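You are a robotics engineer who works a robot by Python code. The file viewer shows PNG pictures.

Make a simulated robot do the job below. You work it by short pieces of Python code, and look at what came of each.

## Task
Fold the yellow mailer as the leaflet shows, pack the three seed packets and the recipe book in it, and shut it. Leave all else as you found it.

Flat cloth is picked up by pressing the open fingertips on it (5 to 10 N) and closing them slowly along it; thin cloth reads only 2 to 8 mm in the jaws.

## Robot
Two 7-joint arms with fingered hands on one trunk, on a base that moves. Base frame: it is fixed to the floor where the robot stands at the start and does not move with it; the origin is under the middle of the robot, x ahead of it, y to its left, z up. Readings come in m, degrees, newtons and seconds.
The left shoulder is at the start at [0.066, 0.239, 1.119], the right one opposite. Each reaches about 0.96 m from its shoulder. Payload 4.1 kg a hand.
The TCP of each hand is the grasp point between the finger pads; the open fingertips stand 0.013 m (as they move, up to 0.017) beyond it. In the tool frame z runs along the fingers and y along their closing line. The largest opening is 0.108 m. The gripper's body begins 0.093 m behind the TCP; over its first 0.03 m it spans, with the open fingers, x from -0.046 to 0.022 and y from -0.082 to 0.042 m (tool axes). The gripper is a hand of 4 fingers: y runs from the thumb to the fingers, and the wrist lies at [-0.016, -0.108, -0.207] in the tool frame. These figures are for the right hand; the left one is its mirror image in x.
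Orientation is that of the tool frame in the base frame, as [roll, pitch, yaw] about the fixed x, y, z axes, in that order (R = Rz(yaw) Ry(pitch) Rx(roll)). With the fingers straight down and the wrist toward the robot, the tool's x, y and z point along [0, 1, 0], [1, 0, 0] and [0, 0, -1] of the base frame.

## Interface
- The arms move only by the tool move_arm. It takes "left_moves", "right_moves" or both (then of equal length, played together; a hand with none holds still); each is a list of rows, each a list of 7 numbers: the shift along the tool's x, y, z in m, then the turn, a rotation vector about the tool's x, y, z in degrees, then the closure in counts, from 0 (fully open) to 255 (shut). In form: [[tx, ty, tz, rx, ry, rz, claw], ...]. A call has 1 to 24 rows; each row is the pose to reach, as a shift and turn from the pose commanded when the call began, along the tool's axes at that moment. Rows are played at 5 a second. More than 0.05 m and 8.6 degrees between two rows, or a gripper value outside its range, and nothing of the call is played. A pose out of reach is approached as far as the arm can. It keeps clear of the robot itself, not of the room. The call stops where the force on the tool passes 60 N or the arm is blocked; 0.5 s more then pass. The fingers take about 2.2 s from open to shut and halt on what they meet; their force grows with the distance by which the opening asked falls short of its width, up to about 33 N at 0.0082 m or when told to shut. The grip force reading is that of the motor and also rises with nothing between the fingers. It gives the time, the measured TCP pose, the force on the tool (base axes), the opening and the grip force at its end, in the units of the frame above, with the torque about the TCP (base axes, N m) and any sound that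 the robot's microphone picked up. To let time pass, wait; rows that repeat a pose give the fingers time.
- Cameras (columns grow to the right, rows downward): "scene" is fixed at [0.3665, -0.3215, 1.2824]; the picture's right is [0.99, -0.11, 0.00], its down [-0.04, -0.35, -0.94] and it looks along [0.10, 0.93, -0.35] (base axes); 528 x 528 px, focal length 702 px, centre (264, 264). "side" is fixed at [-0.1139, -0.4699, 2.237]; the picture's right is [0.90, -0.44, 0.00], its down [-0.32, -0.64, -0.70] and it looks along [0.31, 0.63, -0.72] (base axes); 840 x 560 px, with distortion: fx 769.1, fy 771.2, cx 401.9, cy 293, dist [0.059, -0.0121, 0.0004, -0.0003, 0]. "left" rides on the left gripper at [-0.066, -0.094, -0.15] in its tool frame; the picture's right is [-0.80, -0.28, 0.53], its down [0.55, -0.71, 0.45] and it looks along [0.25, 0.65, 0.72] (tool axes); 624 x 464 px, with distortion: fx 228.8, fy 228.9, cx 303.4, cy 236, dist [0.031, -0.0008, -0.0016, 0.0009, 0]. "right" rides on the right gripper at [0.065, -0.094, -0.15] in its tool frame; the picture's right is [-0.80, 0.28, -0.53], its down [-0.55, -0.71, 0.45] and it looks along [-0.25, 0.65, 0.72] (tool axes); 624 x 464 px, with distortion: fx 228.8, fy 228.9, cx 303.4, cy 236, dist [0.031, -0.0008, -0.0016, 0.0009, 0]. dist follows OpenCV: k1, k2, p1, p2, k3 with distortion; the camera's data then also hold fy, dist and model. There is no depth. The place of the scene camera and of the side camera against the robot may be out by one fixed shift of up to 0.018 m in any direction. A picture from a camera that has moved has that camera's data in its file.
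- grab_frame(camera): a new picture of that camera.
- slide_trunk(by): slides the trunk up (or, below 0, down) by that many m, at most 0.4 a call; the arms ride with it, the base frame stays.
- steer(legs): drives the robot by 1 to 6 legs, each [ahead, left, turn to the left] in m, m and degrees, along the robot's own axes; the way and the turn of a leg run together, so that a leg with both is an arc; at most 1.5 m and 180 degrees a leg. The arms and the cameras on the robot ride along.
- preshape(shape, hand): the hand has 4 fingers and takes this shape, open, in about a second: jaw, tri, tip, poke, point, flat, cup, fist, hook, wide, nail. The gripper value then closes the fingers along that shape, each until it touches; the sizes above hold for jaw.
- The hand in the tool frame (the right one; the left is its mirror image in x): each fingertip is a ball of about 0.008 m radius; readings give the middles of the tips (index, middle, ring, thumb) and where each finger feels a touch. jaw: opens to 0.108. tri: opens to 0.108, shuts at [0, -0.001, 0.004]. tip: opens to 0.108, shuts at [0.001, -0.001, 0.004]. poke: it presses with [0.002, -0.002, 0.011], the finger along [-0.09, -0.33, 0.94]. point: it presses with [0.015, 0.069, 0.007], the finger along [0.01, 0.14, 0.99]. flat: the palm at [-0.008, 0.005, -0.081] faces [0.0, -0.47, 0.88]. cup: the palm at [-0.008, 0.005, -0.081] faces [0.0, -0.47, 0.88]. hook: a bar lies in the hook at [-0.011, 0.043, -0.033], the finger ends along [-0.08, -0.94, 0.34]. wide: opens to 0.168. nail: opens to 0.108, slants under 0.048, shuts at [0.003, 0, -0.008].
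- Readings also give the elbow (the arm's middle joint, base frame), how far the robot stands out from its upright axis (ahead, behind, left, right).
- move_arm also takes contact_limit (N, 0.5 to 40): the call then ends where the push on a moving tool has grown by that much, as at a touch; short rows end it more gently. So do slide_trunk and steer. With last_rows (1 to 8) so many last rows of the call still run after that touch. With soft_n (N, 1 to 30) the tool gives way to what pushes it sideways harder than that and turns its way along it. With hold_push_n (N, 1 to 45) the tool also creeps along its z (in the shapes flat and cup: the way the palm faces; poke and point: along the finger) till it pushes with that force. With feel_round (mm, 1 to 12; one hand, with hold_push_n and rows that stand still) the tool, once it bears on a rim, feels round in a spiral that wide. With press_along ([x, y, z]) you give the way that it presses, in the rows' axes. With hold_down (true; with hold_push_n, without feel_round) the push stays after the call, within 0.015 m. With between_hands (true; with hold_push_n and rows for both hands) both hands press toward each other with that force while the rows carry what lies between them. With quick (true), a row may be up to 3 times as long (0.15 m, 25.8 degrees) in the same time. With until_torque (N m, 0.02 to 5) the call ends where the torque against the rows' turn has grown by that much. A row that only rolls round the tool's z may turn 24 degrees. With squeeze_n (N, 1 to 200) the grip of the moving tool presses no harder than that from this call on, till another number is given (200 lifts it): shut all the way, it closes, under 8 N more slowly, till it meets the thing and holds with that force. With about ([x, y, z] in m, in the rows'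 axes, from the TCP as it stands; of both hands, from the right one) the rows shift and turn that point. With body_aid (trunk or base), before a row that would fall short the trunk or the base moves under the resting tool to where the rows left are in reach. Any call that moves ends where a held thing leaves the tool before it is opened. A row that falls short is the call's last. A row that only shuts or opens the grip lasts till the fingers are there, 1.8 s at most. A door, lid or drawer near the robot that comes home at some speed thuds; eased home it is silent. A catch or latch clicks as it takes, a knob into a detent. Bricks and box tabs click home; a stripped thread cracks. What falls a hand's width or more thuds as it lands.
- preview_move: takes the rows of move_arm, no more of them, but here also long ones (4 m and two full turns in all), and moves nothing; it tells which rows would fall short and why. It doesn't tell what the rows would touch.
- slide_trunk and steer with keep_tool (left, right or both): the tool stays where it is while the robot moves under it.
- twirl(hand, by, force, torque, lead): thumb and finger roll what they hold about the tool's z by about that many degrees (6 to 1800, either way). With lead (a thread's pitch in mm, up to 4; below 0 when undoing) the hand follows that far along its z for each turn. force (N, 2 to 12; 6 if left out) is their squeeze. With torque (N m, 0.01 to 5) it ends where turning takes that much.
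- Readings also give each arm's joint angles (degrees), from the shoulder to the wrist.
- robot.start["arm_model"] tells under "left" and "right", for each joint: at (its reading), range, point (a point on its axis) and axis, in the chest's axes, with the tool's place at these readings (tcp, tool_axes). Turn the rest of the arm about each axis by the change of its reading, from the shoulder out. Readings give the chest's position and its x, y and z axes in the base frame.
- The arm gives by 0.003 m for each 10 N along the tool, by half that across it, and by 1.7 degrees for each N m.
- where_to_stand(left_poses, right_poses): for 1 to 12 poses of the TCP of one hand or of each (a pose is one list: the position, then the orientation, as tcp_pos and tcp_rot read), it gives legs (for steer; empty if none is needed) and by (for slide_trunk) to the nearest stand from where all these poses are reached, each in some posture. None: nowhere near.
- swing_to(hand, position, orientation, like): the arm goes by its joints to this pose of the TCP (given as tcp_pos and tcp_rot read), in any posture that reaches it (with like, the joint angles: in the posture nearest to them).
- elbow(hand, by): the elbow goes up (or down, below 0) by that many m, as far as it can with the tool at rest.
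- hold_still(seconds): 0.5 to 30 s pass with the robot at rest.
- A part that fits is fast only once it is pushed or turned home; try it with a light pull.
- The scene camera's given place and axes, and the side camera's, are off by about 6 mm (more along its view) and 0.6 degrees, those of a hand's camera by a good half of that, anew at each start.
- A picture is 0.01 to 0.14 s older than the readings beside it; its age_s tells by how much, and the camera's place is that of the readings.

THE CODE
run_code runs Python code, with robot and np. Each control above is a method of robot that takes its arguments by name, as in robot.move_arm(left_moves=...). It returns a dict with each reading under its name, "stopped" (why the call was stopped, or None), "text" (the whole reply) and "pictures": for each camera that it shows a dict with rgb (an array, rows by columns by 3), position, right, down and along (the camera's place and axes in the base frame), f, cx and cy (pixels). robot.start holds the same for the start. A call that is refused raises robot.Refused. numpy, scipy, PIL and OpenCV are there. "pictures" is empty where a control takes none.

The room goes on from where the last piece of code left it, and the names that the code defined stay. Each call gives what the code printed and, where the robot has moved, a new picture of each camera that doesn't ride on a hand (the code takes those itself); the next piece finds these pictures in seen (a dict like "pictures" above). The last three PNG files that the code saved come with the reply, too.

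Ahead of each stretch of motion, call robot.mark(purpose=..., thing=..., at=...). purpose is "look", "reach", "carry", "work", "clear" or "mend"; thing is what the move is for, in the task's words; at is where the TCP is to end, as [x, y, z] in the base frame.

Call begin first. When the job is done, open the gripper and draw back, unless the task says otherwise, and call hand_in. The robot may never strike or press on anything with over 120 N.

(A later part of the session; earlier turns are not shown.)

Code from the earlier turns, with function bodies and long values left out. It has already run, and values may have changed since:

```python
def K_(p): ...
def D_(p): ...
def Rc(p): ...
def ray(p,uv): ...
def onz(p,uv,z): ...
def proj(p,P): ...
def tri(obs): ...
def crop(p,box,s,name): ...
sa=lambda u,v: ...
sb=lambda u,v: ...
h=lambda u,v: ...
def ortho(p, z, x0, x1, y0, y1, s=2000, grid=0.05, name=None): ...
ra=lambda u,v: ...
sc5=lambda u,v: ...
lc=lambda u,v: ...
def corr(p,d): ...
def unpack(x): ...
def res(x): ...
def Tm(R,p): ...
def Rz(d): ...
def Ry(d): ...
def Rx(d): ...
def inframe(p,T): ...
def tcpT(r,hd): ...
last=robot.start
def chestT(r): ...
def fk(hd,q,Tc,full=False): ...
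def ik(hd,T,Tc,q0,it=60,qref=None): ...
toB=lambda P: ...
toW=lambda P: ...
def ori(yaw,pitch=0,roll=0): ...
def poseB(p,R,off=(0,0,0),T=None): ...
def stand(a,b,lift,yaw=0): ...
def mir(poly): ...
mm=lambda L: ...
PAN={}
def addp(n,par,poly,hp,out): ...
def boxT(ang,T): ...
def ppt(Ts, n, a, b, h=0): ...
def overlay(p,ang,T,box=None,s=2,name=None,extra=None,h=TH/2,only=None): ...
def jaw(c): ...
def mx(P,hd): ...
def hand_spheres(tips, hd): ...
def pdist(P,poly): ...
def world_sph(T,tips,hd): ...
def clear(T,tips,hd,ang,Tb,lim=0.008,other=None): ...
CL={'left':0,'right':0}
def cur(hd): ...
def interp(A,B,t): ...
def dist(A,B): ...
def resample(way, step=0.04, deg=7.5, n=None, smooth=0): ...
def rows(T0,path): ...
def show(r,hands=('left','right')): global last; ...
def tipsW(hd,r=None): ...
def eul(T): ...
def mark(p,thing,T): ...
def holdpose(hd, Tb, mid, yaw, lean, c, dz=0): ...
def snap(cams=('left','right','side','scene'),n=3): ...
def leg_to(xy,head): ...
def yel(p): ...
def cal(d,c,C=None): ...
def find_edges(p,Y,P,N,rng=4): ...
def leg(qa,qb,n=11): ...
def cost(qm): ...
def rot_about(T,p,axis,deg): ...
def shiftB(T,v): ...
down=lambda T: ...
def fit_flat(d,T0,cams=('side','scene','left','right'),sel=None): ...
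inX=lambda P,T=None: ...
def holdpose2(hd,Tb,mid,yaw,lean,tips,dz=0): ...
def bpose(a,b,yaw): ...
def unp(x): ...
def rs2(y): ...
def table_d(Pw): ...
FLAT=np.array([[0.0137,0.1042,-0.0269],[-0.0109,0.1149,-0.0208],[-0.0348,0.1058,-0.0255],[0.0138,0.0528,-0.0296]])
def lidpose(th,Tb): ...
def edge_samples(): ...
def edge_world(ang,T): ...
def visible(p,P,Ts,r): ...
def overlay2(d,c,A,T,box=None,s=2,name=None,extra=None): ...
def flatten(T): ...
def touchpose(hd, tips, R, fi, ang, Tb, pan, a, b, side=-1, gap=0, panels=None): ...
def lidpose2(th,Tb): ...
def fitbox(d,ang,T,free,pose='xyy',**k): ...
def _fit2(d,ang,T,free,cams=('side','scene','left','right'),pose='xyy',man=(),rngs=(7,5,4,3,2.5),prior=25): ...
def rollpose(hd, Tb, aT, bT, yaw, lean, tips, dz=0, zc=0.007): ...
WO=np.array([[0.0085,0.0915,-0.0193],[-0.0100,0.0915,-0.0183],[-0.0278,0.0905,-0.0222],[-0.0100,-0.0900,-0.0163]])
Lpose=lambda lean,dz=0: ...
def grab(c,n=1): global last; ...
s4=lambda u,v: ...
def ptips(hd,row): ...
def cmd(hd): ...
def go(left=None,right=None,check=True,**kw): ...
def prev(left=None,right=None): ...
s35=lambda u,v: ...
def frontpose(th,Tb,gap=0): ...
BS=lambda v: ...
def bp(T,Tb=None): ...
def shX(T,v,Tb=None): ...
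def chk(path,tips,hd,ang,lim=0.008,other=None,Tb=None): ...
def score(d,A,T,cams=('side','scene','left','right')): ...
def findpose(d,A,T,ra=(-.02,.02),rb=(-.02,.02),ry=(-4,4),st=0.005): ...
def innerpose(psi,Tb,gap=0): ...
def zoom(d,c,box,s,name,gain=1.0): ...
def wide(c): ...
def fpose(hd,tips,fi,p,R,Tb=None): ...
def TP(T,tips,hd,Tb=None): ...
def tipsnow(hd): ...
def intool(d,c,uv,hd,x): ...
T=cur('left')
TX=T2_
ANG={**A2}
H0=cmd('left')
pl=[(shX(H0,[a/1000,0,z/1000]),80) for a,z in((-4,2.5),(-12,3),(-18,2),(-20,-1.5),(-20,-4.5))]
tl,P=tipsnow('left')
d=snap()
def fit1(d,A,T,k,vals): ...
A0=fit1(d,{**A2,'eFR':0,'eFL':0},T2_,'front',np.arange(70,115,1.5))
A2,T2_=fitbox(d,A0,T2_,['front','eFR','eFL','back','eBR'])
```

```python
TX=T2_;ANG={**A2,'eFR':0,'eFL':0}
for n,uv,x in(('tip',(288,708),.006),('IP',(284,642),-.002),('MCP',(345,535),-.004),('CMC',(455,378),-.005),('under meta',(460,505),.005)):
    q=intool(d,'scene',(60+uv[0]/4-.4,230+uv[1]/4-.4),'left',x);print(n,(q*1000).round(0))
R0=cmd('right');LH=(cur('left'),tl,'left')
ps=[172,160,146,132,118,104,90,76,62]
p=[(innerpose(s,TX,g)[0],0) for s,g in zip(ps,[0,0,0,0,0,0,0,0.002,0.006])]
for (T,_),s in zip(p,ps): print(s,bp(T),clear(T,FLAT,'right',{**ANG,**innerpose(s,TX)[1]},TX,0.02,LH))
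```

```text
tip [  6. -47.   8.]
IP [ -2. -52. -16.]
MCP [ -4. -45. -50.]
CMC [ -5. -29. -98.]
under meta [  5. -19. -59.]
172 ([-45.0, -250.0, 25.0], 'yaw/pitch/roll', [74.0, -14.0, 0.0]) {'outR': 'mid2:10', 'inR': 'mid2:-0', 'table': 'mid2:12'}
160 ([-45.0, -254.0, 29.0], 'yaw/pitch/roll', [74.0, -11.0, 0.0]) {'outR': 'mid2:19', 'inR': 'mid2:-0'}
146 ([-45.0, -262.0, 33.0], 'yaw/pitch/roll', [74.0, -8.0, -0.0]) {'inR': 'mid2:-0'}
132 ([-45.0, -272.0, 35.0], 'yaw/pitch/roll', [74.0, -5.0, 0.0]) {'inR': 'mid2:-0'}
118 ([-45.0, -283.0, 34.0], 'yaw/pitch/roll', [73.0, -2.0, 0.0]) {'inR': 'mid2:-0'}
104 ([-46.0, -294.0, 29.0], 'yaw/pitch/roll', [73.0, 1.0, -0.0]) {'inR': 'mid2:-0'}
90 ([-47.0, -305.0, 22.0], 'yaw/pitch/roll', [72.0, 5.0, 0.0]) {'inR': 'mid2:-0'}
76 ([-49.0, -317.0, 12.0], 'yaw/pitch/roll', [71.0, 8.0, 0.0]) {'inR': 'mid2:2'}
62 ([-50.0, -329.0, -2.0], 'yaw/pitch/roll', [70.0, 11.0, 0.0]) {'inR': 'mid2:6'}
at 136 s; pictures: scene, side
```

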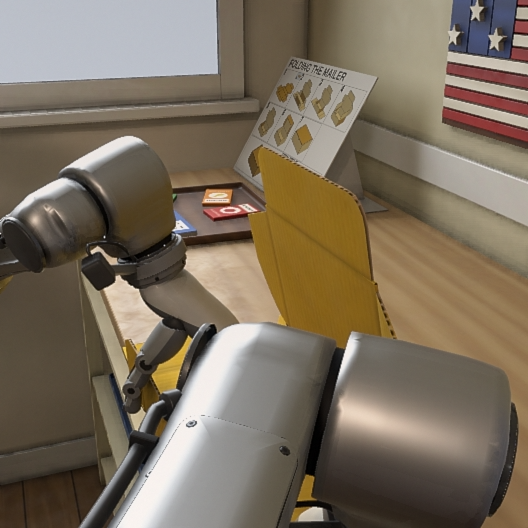

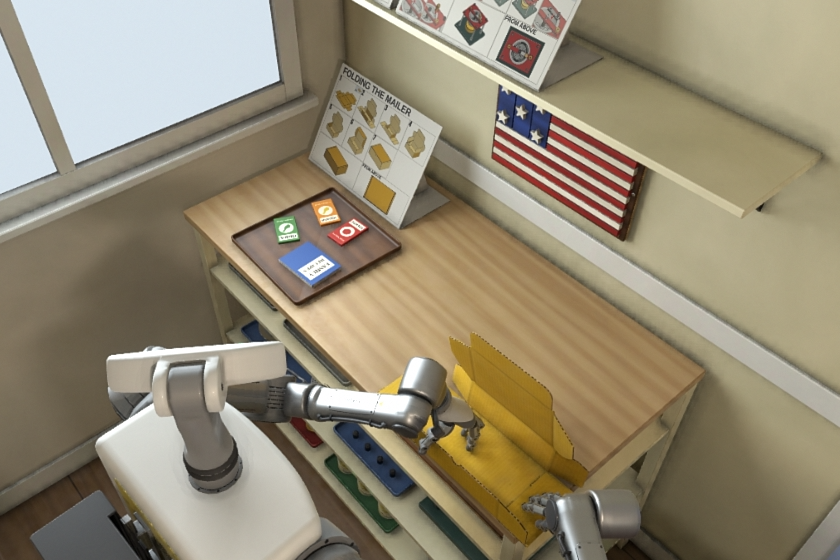

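```python
p=[(shX(R0,[0,0,0.007]),0)]+[(innerpose(s,TX,0)[0],0) for s in (165,150,134,118,102,88)]
p+=[(shX(p[-1][0],[0,-0.014,0.0]),0),(shX(p[-1][0],[-0.004,-0.030,0.002]),0)]
mark('clear','mailer: right inner wall',p[-1][0])
r=go(right=p);print(last['left_fingertips'])
d=snap();A0=fit1(d,{**ANG,'inR':7},TX,'spR',np.arange(50,110,2.));A0=fit1(d,A0,TX,'front',np.arange(70,115,1.5));print(A0['spR'],A0['front'])
A2,T2_=fitbox(d,A0,TX,['spR','front','eFR','eFL','back','eBR','lid','wR'])
overlay2(d,'right',A2,T2_,None,2,'a.png');overlay2(d,'left',A2,T2_,None,2,'b.png');
```

```text
t 137.8 stopped: None {"right joints allow a turn about the tool's z of": [140.0, -160.0], 'stops so far': '1, the hardest at 62 N'}
  left B [-145.3  -82.7   29. ] F [ 3.9 -0.3 15. ] M [-0.18 -1.04  0.06] w 0.1072 g 0.7 q [  33   18  -49  113   24 -100   45] elb [-0.36  0.21  0.12] {'left_touch': [None, [0.0095, 0.0683, 0.0103], None, [0.005, -0.0399, -0.0333]]}
  right B [-155.5 -474.9   22.2] F [-0.1  0.   0.3] M [-0.    0.02 -0.01] w 0.1037 g 0.1 q [ 15  70 -28 108 101 -54 -52] elb [-0.51 -0.69  0.29] {}
[[-0.008, 0.0509, 0.0067], [0.0109, 0.0654, 0.0031], [0.0272, 0.0525, -0.0001], [0.007, -0.0588, 0.0033]]
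94.0 88.0
box [ -92.9 -141.1    0. ] rpy [ 0.   0.  -1.3] {'spR': (96.5, 4), 'front': (89.2, 101), 'eFR': (-2.6, 86), 'eFL': (-1.4, 61), 'back': (81.1, 0), 'eBR': (-18.9, 57), 'lid': (20.8, 0), 'wR': (15.2, 98)} res 0.56
at 138 s; pictures: scene, side, a.png, b.png
```

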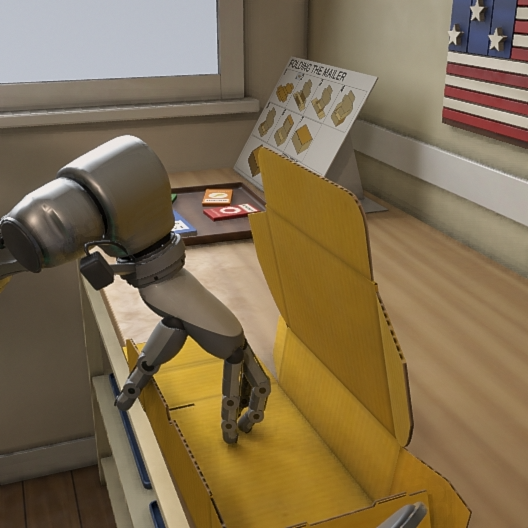

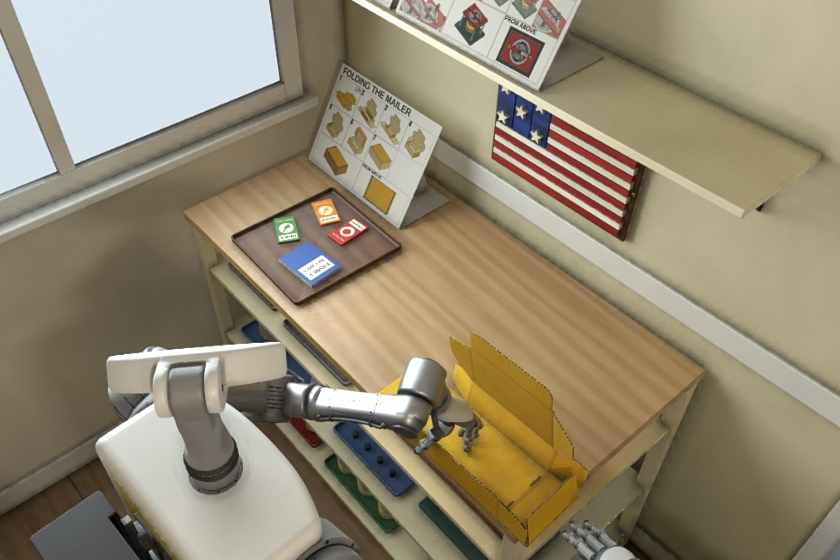

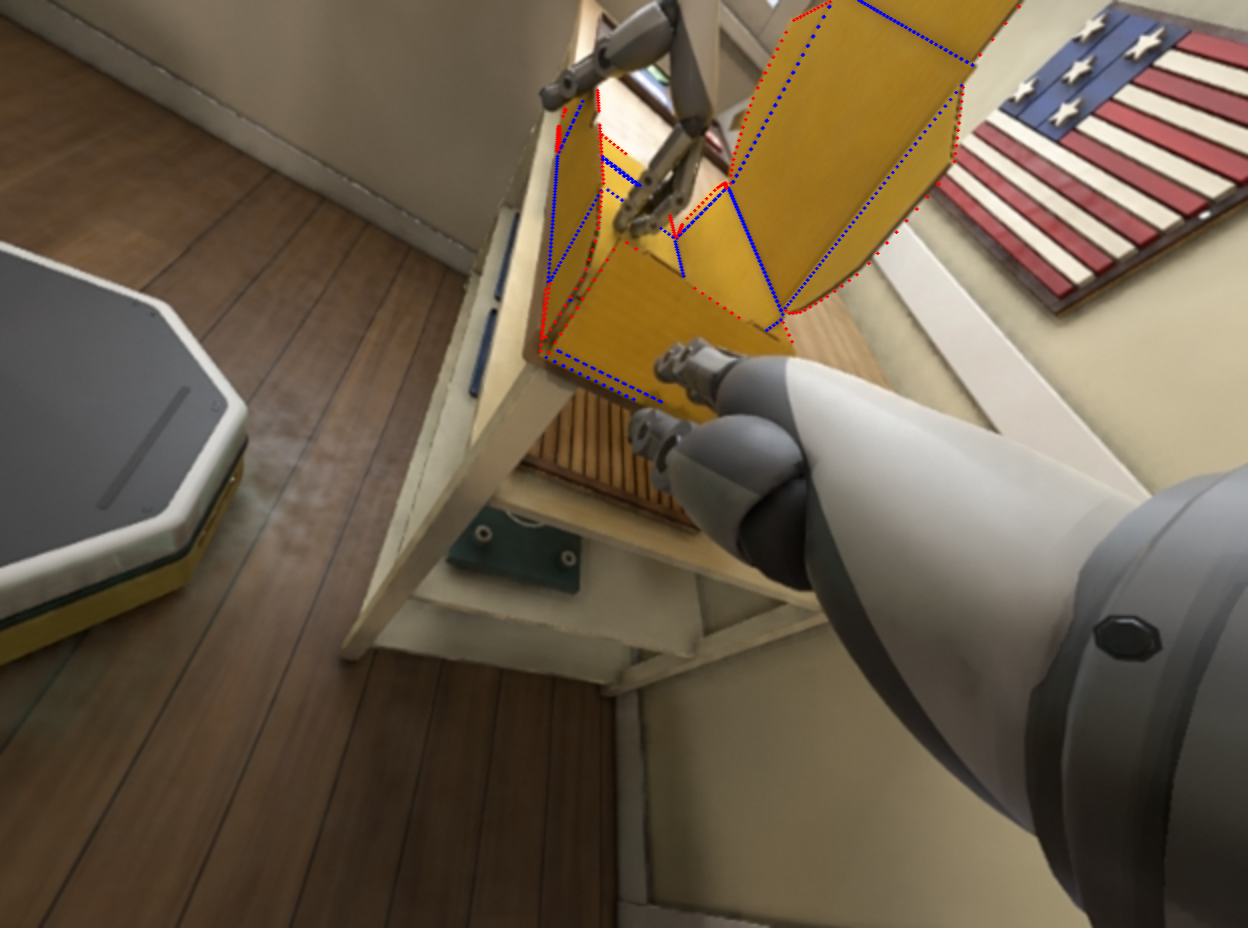

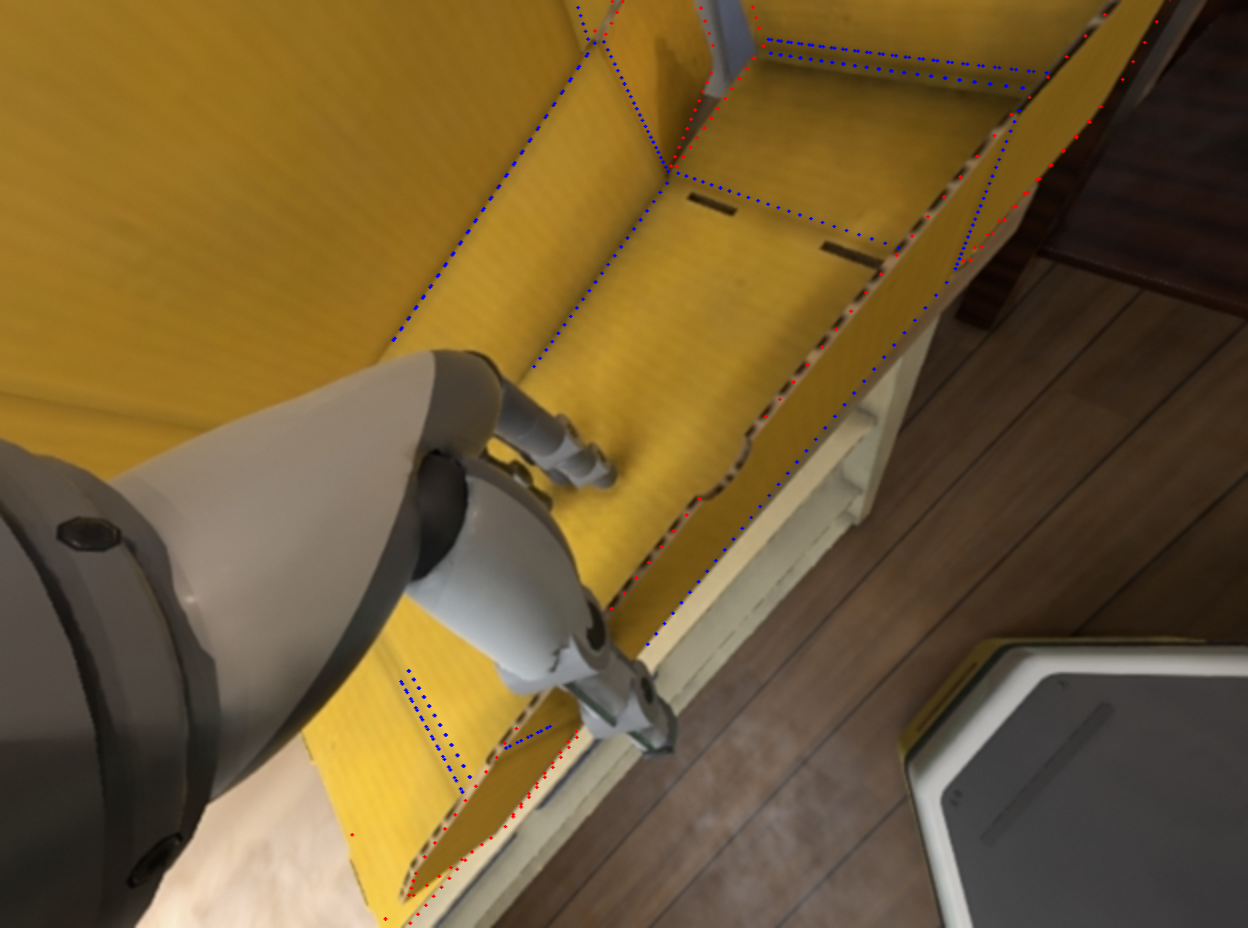

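```python
TX=T2_;ANG={**A2,'eFR':0,'eFL':0}
_hs_old=hand_spheres
def hand_spheres(tips,hd):
    N,A=_hs_old(tips,hd);t=np.array(tips[3])
    if t[1]>0.01: return N,A
    k=np.array([not n.startswith('th') for n in N]);N=list(N[k]);A=list(A[k]);ys=[-.091,-.070,-.061,-.049,-.009]
    IP=[t[0],np.interp(t[1],ys,[-.072,-.068,-.063,-.054,-.022]),np.interp(t[1],ys,[-.031,-.026,-.021,-.018,-.016])]
    MC=[-.005,np.interp(t[1],ys,[-.050,-.050,-.048,-.044,-.028]),np.interp(t[1],ys,[-.054,-.053,-.052,-.050,-.047])]
    for n,a,b,r0,r1 in(('th0',[-.004,-.03,-.1],[-.004,MC[1]*.5-.009,-.072],.015,.017),('th1',[-.004,MC[1]*.5-.009,-.072],MC,.017,.011),('th2',MC,IP,.0105,.0095),('th3',IP,t,.0095,.008)):
        a=np.array(a);b=np.array(b)
        for s in np.linspace(0,1,7): N.append(n);A.append(np.r_[mx(a+(b-a)*s,hd),r0+(r1-r0)*s])
    return np.array(N),np.array(A)
def pdis(T,tips,hd,ang,pan,Tb=None):
    Tb=TX if Tb is None else Tb
    N,P,r=world_sph(T,tips,hd);Ti=np.linalg.inv(boxT(ang,Tb)[pan]);Q=P@Ti[:3,:3].T+Ti[:3,3];dd=pdist(Q,PAN[pan][1])-r;i=dd.argmin();return dd[i],N[i],Q[i]
def simpush(path,tips,hd,ang,pushes,lim=0.006,other=None,sub=6,T0=None,quiet=False):
    # pushes: {joint:(panel,direction)}; panels give way one-sidedly
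    A=dict(ang);pv=T0
    for i,(T,c) in enumerate(path):
        tp=tips(c) if callable(tips) else tips;info={}
        for t in (np.linspace(0,1,sub+1)[1:] if pv is not None else [1]):
            Tq=interp(pv,T,t) if pv is not None else T
            for j,(pan,sg) in pushes.items():
                for _ in range(60):
                    dd,n,q=pdis(Tq,tp,hd,A,pan)
                    if dd>=0:break
                    A[j]=A.get(j,0)+sg;info[j]=(str(n),np.round(np.abs(q[:2])*1000).astype(int).tolist())
        pv=T;cl=clear(T,tp,hd,A,TX,lim,other)
        if not quiet: print(i,TP(T,tp,hd)[1],{j:round(A[j]) for j in pushes},info,{k:v for k,v in cl.items() if k not in [p[0] for jj,p in pushes.items() if jj in info]})
    return A
LH=(cur('left'),mx(last['left_fingertips'],'left'),'left')
def mid(p,yaw,pit,roll=0,tips=WO,hd='right'): return fpose(hd,tips,1,np.array(p)/1000,ori(yaw,pit,roll))
# nudge of the inner wall, then round the front ear's tip
W1=[mid(*a) for a in (((-8,-235,85),72,-2),((-10,-185,108),74,-8),((-20,-150,95),76,-13),((-25,-152,66),78,-15),((-30,-185,62),78,-15),((-40,-208,58),78,-15),((-85,-212,50),76,-15),((-112,-205,40),74,-15),((-122,-170,34),72,-15))]
pa=resample([(T,0) for T in W1],0.025,7,smooth=1)
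A_=simpush(pa,WO,'right',ANG,{'spR':('inR',-1)},0.008,LH,T0=W1[0])
print('front ear')
W2=[W1[-1]]+[mid(p,72,-15) for p in((-100,-163,34),(-75,-160,34),(-55,-150,34),(-38,-135,34),(-26,-118,34),(-21,-98,34),(-25,-80,34),(-33,-68,34))]
pb=resample([(T,0) for T in W2],0.014,7,smooth=1)
A_=simpush(pb,WO,'right',{**ANG,'spR':80},{'eFR':('eFR',1)},0.008,LH,T0=W2[0])
```

```text
0 [-9.0, -214.0, 94.0] {'spR': 97} {} {}
1 [-10.0, -193.0, 103.0] {'spR': 97} {} {}
2 [-14.0, -170.0, 102.0] {'spR': 97} {} {}
3 [-22.0, -151.0, 86.0] {'spR': 97} {} {}
4 [-26.0, -161.0, 65.0] {'spR': 96} {'spR': ('rng2', [9, 272])} {}
5 [-31.0, -184.0, 62.0] {'spR': 78} {'spR': ('rng2', [13, 271])} {}
6 [-41.0, -204.0, 58.0] {'spR': 62} {'spR': ('rngT', [23, 257])} {}
7 [-62.0, -210.0, 54.0] {'spR': 55} {'spR': ('rngT', [44, 254])} {}
8 [-83.0, -211.0, 50.0] {'spR': 52} {'spR': ('rng2', [66, 251])} {}
9 [-103.0, -207.0, 43.0] {'spR': 52} {} {'inR': 'rng2:8'}
10 [-116.0, -191.0, 38.0] {'spR': 52} {} {}
11 [-122.0, -170.0, 34.0] {'spR': 52} {} {}
front ear
0 [-109.0, -166.0, 34.0] {'eFR': 0} {} {'eFR': 'rng2:4'}
1 [-95.0, -163.0, 34.0] {'eFR': 10} {'eFR': ('rng2', [140, 173])} {'inR': 'rng1:5'}
2 [-82.0, -161.0, 34.0] {'eFR': 24} {'eFR': ('rng2', [115, 167])} {'inR': 'rng1:4'}
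3 [-68.0, -157.0, 34.0] {'eFR': 39} {'eFR': ('rng2', [115, 168])} {'inR': 'rng1:6'}
4 [-56.0, -150.0, 34.0] {'eFR': 53} {'eFR': ('rng2', [115, 169])} {}
5 [-45.0, -141.0, 34.0] {'eFR': 66} {'eFR': ('rng2', [115, 172])} {}
6 [-36.0, -131.0, 34.0] {'eFR': 86} {'eFR': ('idx2', [112, 139])} {}
7 [-28.0, -120.0, 34.0] {'eFR': 109} {'eFR': ('idx2', [112, 145])} {}
8 [-23.0, -107.0, 34.0] {'eFR': 125} {'eFR': ('idx2', [112, 152])} {}
9 [-22.0, -93.0, 34.0] {'eFR': 138} {'eFR': ('idx2', [112, 160])} {}
10 [-26.0, -80.0, 34.0] {'eFR': 152} {'eFR': ('idx2', [142, 160])} {}
11 [-33.0, -68.0, 34.0] {'eFR': 165} {'eFR': ('idx2', [142, 166])} {}
at 138 s; pictures: none, as the robot has not moved
```

```python
R0=cmd('right')
W1=[R0]+[mid(*a) for a in (((-8,-232,92),73,-1),((-10,-185,110),74,-8),((-18,-148,98),76,-13),((-22,-150,66),78,-15),((-26,-185,62),78,-15),((-36,-208,62),78,-15),((-80,-204,68),77,-15),((-116,-200,56),74,-15),((-122,-172,36),72,-15))]
pa=resample([(T,0) for T in W1],0.026,7,smooth=1);print(len(pa))
A_=simpush(pa,WO,'right',ANG,{'spR':('inR',-1)},0.008,LH,T0=W1[0])
assert prev(right=pa)
mark('reach','mailer: right front ear',pa[-1][0])
r=show(robot.preshape(shape='wide',hand='right'));CL['right']=0
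r=go(right=pa);print(last['left_fingertips'],last['right_fingertips'])
d=snap();A0=fit1(d,{**ANG,'inR':3},TX,'spR',np.arange(60,110,2.));A0=fit1(d,A0,TX,'front',np.arange(70,115,1.5));print(A0['spR'],A0['front'])
A2,T2_=fitbox(d,A0,TX,['spR','front','eFR','eFL','back','eBR'])
overlay2(d,'right',A2,T2_,None,2,'a.png');overlay2(d,'left',A2,T2_,None,2,'b.png');
```

```text
14
0 [-12.0, -244.0, 68.0] {'spR': 97} {} {}
1 [-9.0, -233.0, 85.0] {'spR': 97} {} {}
2 [-9.0, -215.0, 98.0] {'spR': 97} {} {}
3 [-10.0, -194.0, 106.0] {'spR': 97} {} {}
4 [-13.0, -169.0, 105.0] {'spR': 97} {} {}
5 [-19.0, -149.0, 89.0] {'spR': 97} {} {}
6 [-23.0, -158.0, 66.0] {'spR': 97} {} {'inR': 'rng2:2'}
7 [-26.0, -182.0, 63.0] {'spR': 79} {'spR': ('rng2', [8, 271])} {}
8 [-36.0, -203.0, 62.0] {'spR': 64} {'spR': ('rng2', [18, 260])} {}
9 [-59.0, -206.0, 65.0] {'spR': 62} {'spR': ('rngT', [38, 263])} {}
10 [-82.0, -204.0, 66.0] {'spR': 62} {} {'inR': 'rng2:3'}
11 [-103.0, -201.0, 60.0] {'spR': 62} {} {}
12 [-118.0, -191.0, 49.0] {'spR': 62} {} {}
13 [-122.0, -172.0, 36.0] {'spR': 62} {} {}
every row is in reach
t 138.8 stopped: None {'stops so far': '1, the hardest at 62 N'}
  left B [-145.2  -82.7   28.9] F [ 3.7  0.1 15.7] M [-0.2  -1.03  0.07] w 0.1072 g 0.8 q [  33   18  -49  113   24 -100   45] elb [-0.36  0.21  0.12] {'left_touch': [None, [0.0094, 0.0681, 0.0108], None, [0.0043, -0.0403, -0.0335]]}
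  right B [-154.3 -475.1   23.6] F [ 0.4  0.3 -0.1] M [ 0.01 -0.01  0.  ] w 0.1608 g 0.0 q [ 16  70 -28 108 100 -54 -52] elb [-0.51 -0.69  0.3 ] {}
t 142.2 stopped: None {"right joints allow a turn about the tool's z of": [150.0, -210.0], 'stops so far': '1, the hardest at 62 N'}
  left B [-145.3  -82.7   28.9] F [ 4.3 -0.3 15.1] M [-0.23 -1.01  0.08] w 0.1071 g 1.0 q [  33   18  -49  113   24 -100   45] elb [-0.36  0.21  0.12] {'left_touch': [None, [0.0101, 0.0662, 0.0111], None, [0.0048, -0.0398, -0.0327]]}
  right B [-258.2 -394.7   42.6] F [ 0.1 -0.8  0.5] M [0.   0.   0.03] w 0.1675 g 0.1 q [ 19  72 -42 137  66 -65 -10] elb [-0.5  -0.69  0.31] {}
[[-0.0083, 0.0513, 0.0057], [0.01, 0.0646, 0.0015], [0.0272, 0.0525, -0.0001], [0.007, -0.0588, 0.0033]] [[0.0092, 0.0922, -0.0191], [-0.0103, 0.0919, -0.0186], [-0.027, 0.0919, -0.0229], [-0.0104, -0.0902, -0.0157]]
82.0 88.0
box [ -92.6 -141.2    0. ] rpy [ 0.   0.  -1.4] {'spR': (73.1, 2), 'front': (89.2, 78), 'eFR': (-1.9, 40), 'eFL': (-1.9, 37), 'back': (81.1, 0), 'eBR': (-18.8, 58)} res 0.48
at 142 s; pictures: scene, side, a.png, b.png
```

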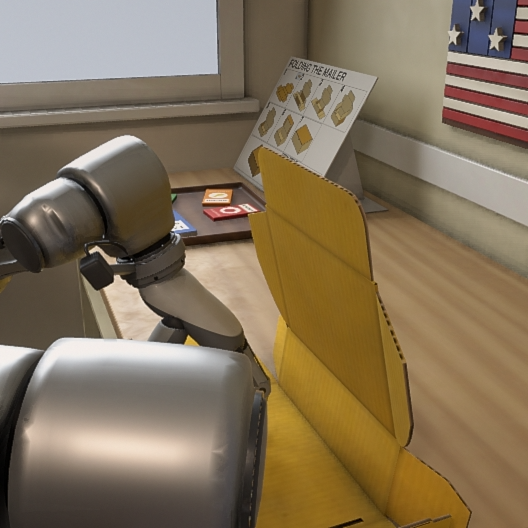

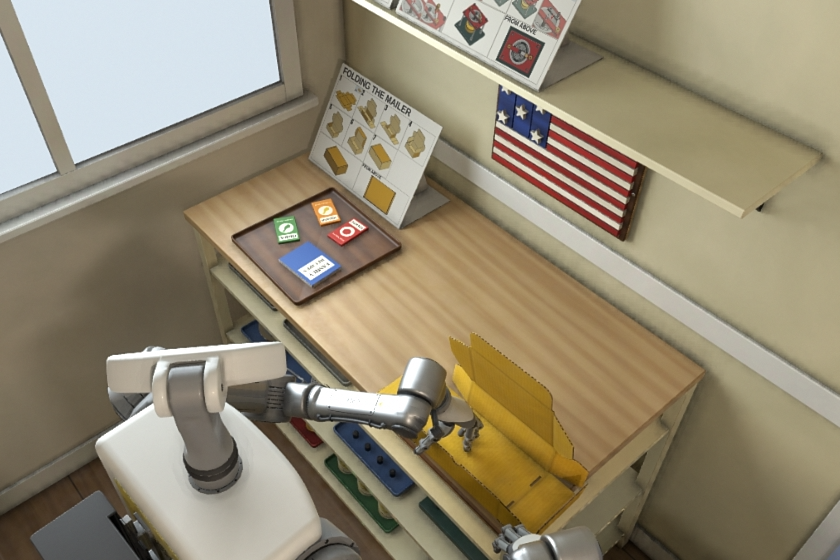

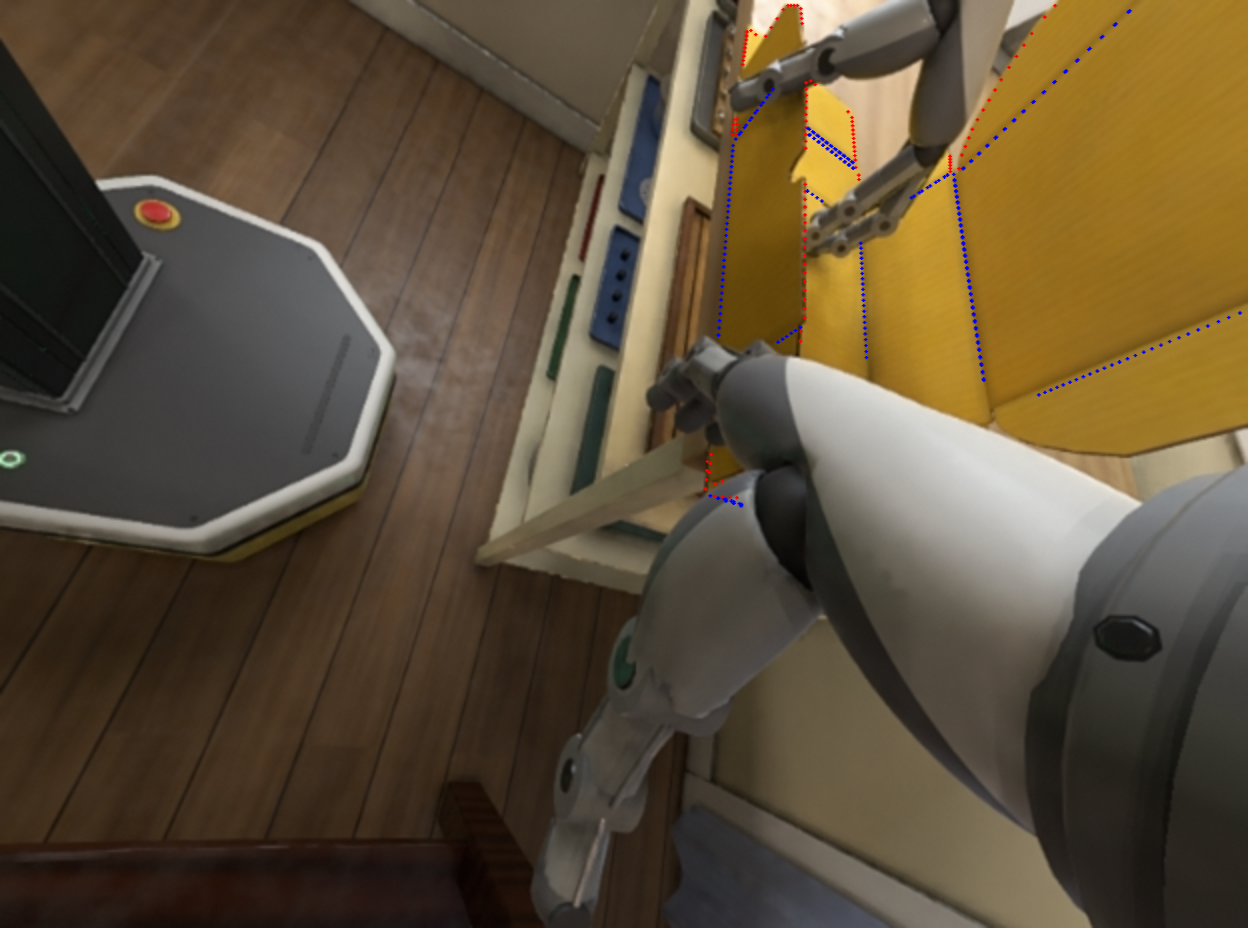

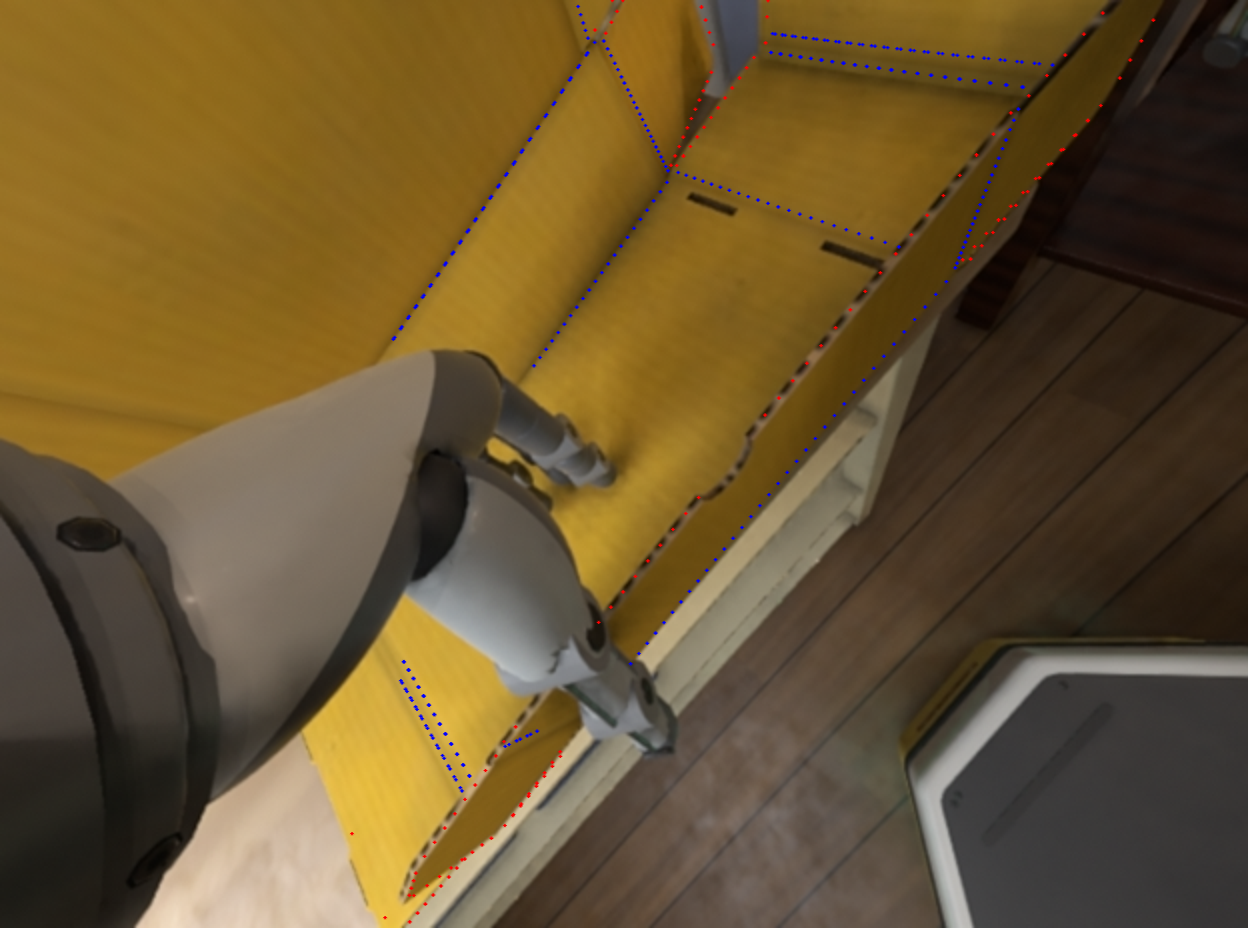

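```python
TX=T2_;ANG={**A2,'eFR':0,'eFL':0};R0=cmd('right')
W2=[R0]+[mid(p,72,-15) for p in((-100,-163,34),(-75,-160,34),(-55,-150,34),(-38,-135,34),(-26,-118,34),(-21,-98,34),(-26,-81,34))]
pb=resample([(T,0) for T in W2],0.014,7,smooth=1)
pb+=[(mid(p,72,-15),0) for p in((-22,-90,34),(-19,-106,34),(-20,-123,35),(-22,-142,38),(-18,-158,46))]
A_=simpush(pb,WO,'right',ANG,{'eFR':('eFR',1)},0.008,LH,T0=R0)
mark('work','mailer: fold the right front ear in',pb[-6][0])
r=go(right=pb);print(last['left_fingertips'])
d=snap();A0=fit1(d,ANG,TX,'eFR',np.arange(30,130,3.));print(A0['eFR'])
A2,T2_=fitbox(d,A0,TX,['spR','front','eFR','eFL','back','eBR'])
overlay2(d,'right',A2,T2_,None,2,'a.png');overlay2(d,'left',A2,T2_,None,2,'b.png');
```

```text
0 [-109.0, -167.0, 35.0] {'eFR': 0} {} {'eFR': 'rng2:5'}
1 [-96.0, -163.0, 34.0] {'eFR': 9} {'eFR': ('rng2', [140, 173])} {}
2 [-82.0, -161.0, 34.0] {'eFR': 23} {'eFR': ('rng2', [115, 167])} {}
3 [-69.0, -157.0, 34.0] {'eFR': 38} {'eFR': ('rng2', [115, 168])} {}
4 [-57.0, -150.0, 34.0] {'eFR': 52} {'eFR': ('rng2', [115, 169])} {}
5 [-46.0, -142.0, 34.0] {'eFR': 65} {'eFR': ('rng2', [115, 172])} {}
6 [-36.0, -132.0, 34.0] {'eFR': 85} {'eFR': ('idx2', [112, 139])} {}
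7 [-28.0, -121.0, 34.0] {'eFR': 107} {'eFR': ('idx2', [112, 144])} {}
8 [-23.0, -108.0, 34.0] {'eFR': 124} {'eFR': ('idx2', [112, 152])} {}
9 [-22.0, -94.0, 34.0] {'eFR': 137} {'eFR': ('idx2', [112, 160])} {}
10 [-26.0, -81.0, 34.0] {'eFR': 151} {'eFR': ('idx2', [142, 159])} {}
11 [-22.0, -90.0, 34.0] {'eFR': 151} {} {'eFR': 'idx2:8'}
12 [-19.0, -106.0, 34.0] {'eFR': 151} {} {}
13 [-20.0, -123.0, 35.0] {'eFR': 151} {} {}
14 [-22.0, -142.0, 38.0] {'eFR': 151} {} {}
15 [-18.0, -158.0, 46.0] {'eFR': 151} {} {}
t 143.6 stopped: stopped in row 5 (left hand): the held thing left the tool; the commanded pose is now the measured one {"right joints allow a turn about the tool's z of": [90.0, -200.0], 'stops so far': '1, the hardest at 62 N', 'stopped in row 5 (left hand)': 'the held thing left the tool; the commanded pose is now the measured one'}
  left B [-145.2  -82.6   29. ] F [-1.5 -0.5 -0.2] M [0.04 0.02 0.01] w 0.1144 g 0.1 q [  33   18  -49  113   24 -100   45] elb [-0.36  0.21  0.12] {}
  right B [-214.2 -383.    39.1] F [-0.1 -1.  -0.2] M [ 0.03  0.01 -0.01] w 0.1675 g 0.2 q [ 25  68 -43 130  68 -68 -12] elb [-0.46 -0.67  0.29] {}
[[-0.0081, 0.0603, 0.0048], [0.0089, 0.0652, 0.0028], [0.0269, 0.0648, -0.0019], [0.0078, -0.0645, 0.0]]
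39.0
box [ -82.2 -138.5    0. ] rpy [0.  0.  2.1] {'spR': (78.5, 3), 'front': (81.7, 80), 'eFR': (20.5, 30), 'eFL': (-1.1, 33), 'back': (81.3, 0), 'eBR': (1.8, 52)} res 0.55
at 144 s; pictures: scene, side, a.png, b.png
```

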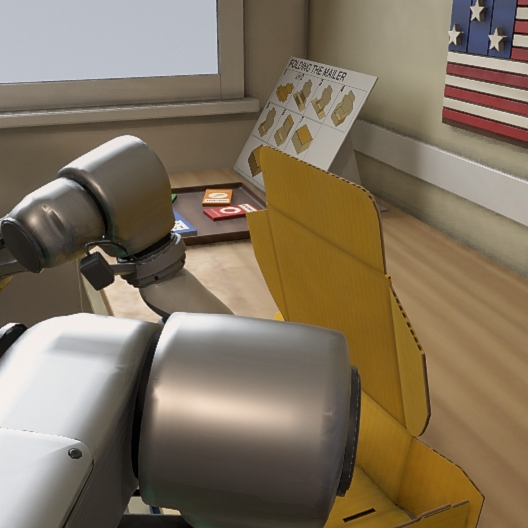

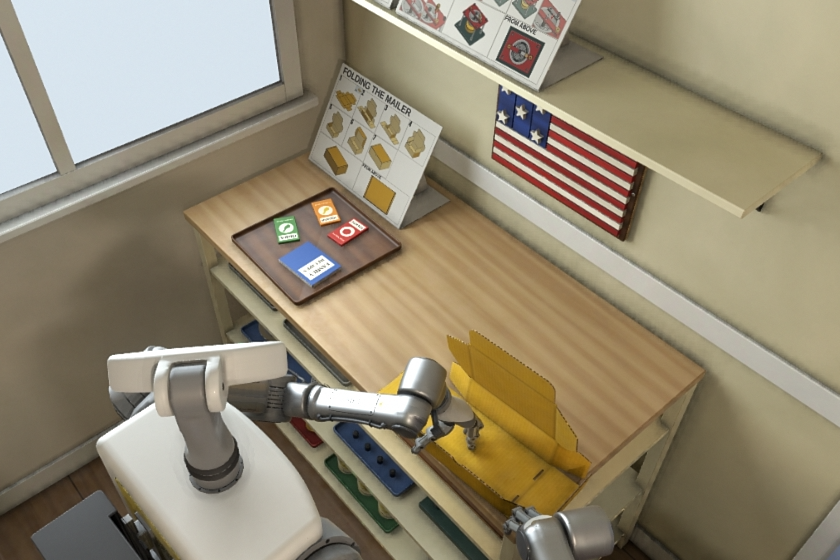

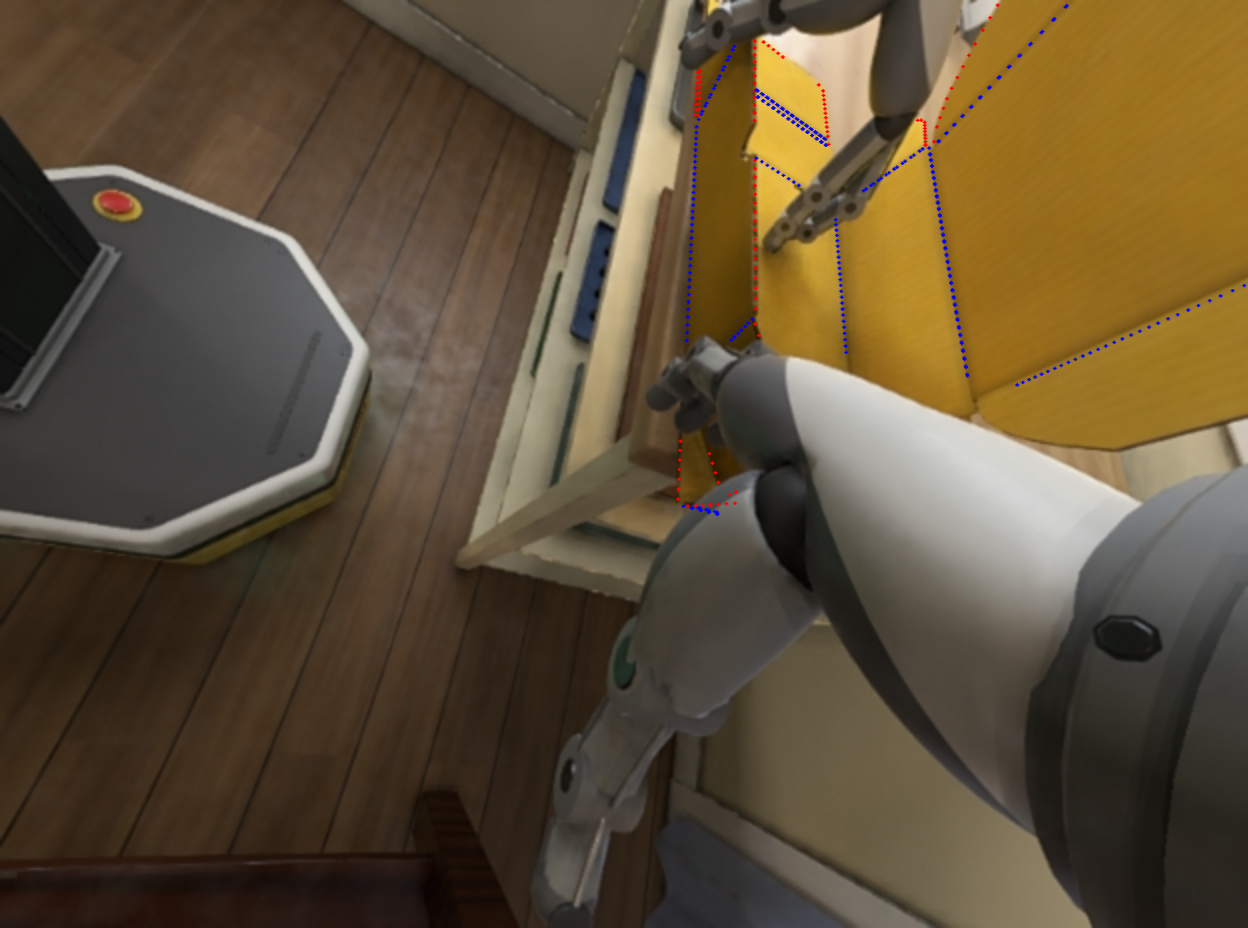

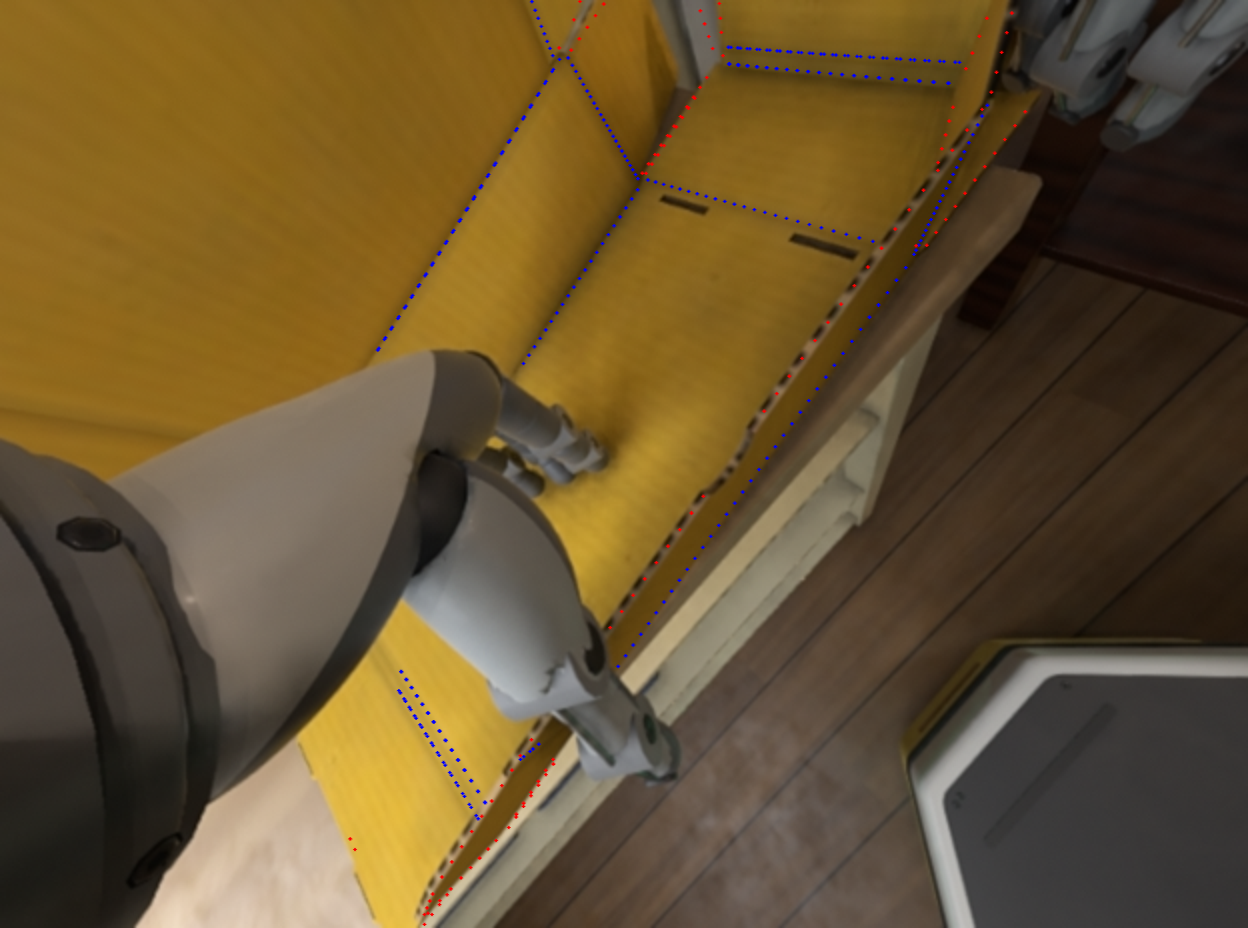

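```python
TX=T2_;ANG={**A2,'eBR':-19,'eFL':0};CL['left']=80
H0=cmd('left');print(inX(tipsW('left'))*1000,dist(H0,cur('left')))
mark('work','mailer: hold the base',H0)
r=go(left=[(shX(H0,[0,0,-z/1000]),80) for z in (2,4,6,6,6)],hold_push_n=17,hold_down=True,press_along=down(H0))
print(last['left_fingertips'],inX(tipsW('left'))*1000)
d=snap();A2,T2_=fitbox(d,ANG,TX,['spR','front','eFR','eFL','back','eBR'])
overlay2(d,'right',A2,T2_,None,2,'a.png');overlay2(d,'left',A2,T2_,None,2,'b.png');print(inX(tipsW('right'),T2_)*1000)
```

```text
[[ -11.77447881   28.59997426    8.14409764]
 [  -0.27496359   42.17355915    8.87138225]
 [   7.57744267   58.3578815    13.63136399]
 [-115.03762482   89.60118837   46.43854309]] (np.float64(0.0005942432162004668), np.float64(0.11953723346994648))
t 145.2 stopped: None {'left_mean force': [-1.64, 0.3, 17.33], 'left_still pressing with': 17, 'right_mean force': [-0.19, -0.23, 0.24], "left joints allow a turn about the tool's z of": [220.0, -30.0], 'stops so far': '1, the hardest at 62 N'}
  left B [-144.   -84.6   26.2] F [-1.7  0.9 18. ] M [-0.19 -1.05  0.07] w 0.1168 g 0.1 q [ 32  18 -50 113  22 -98  45] elb [-0.37  0.21  0.12] {'left_touch': [None, [0.0092, 0.0656, 0.0098], None, None]}
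  right B [-216.6 -381.8   38.8] F [ 0.  -1.6  0.4] M [-0.   -0.01  0.04] w 0.1675 g 0.0 q [ 25  67 -43 130  68 -68 -12] elb [-0.47 -0.68  0.29] {'right_touch': [None, None, [-0.0359, 0.0901, -0.0517], None]}
[[-0.0083, 0.067, 0.0008], [0.0095, 0.0624, 0.0021], [0.0269, 0.0648, -0.0019], [0.0082, -0.065, 0.0004]] [[  -3.32214476   23.1027566     9.60692583]
 [  -0.7057072    41.3467416     9.64250644]
 [   9.13642212   56.01474731   13.17833715]
 [-114.83159442   88.38521616   41.23370423]]
box [ -82.6 -138.4    0. ] rpy [0.  0.  2.1] {'spR': (78.3, 3), 'front': (80.8, 78), 'eFR': (15.9, 21), 'eFL': (-1.4, 32), 'back': (81.2, 0), 'eBR': (-17.7, 65)} res 0.52
[[-117.55418085 -147.27457295   33.62146909]
 [ -99.51565027 -154.68919572   33.14735566]
 [ -83.59533452 -158.74719224   36.91779474]
 [-162.94266937 -319.63771717   77.1681294 ]]
at 145 s; pictures: scene, side, a.png, b.png
```

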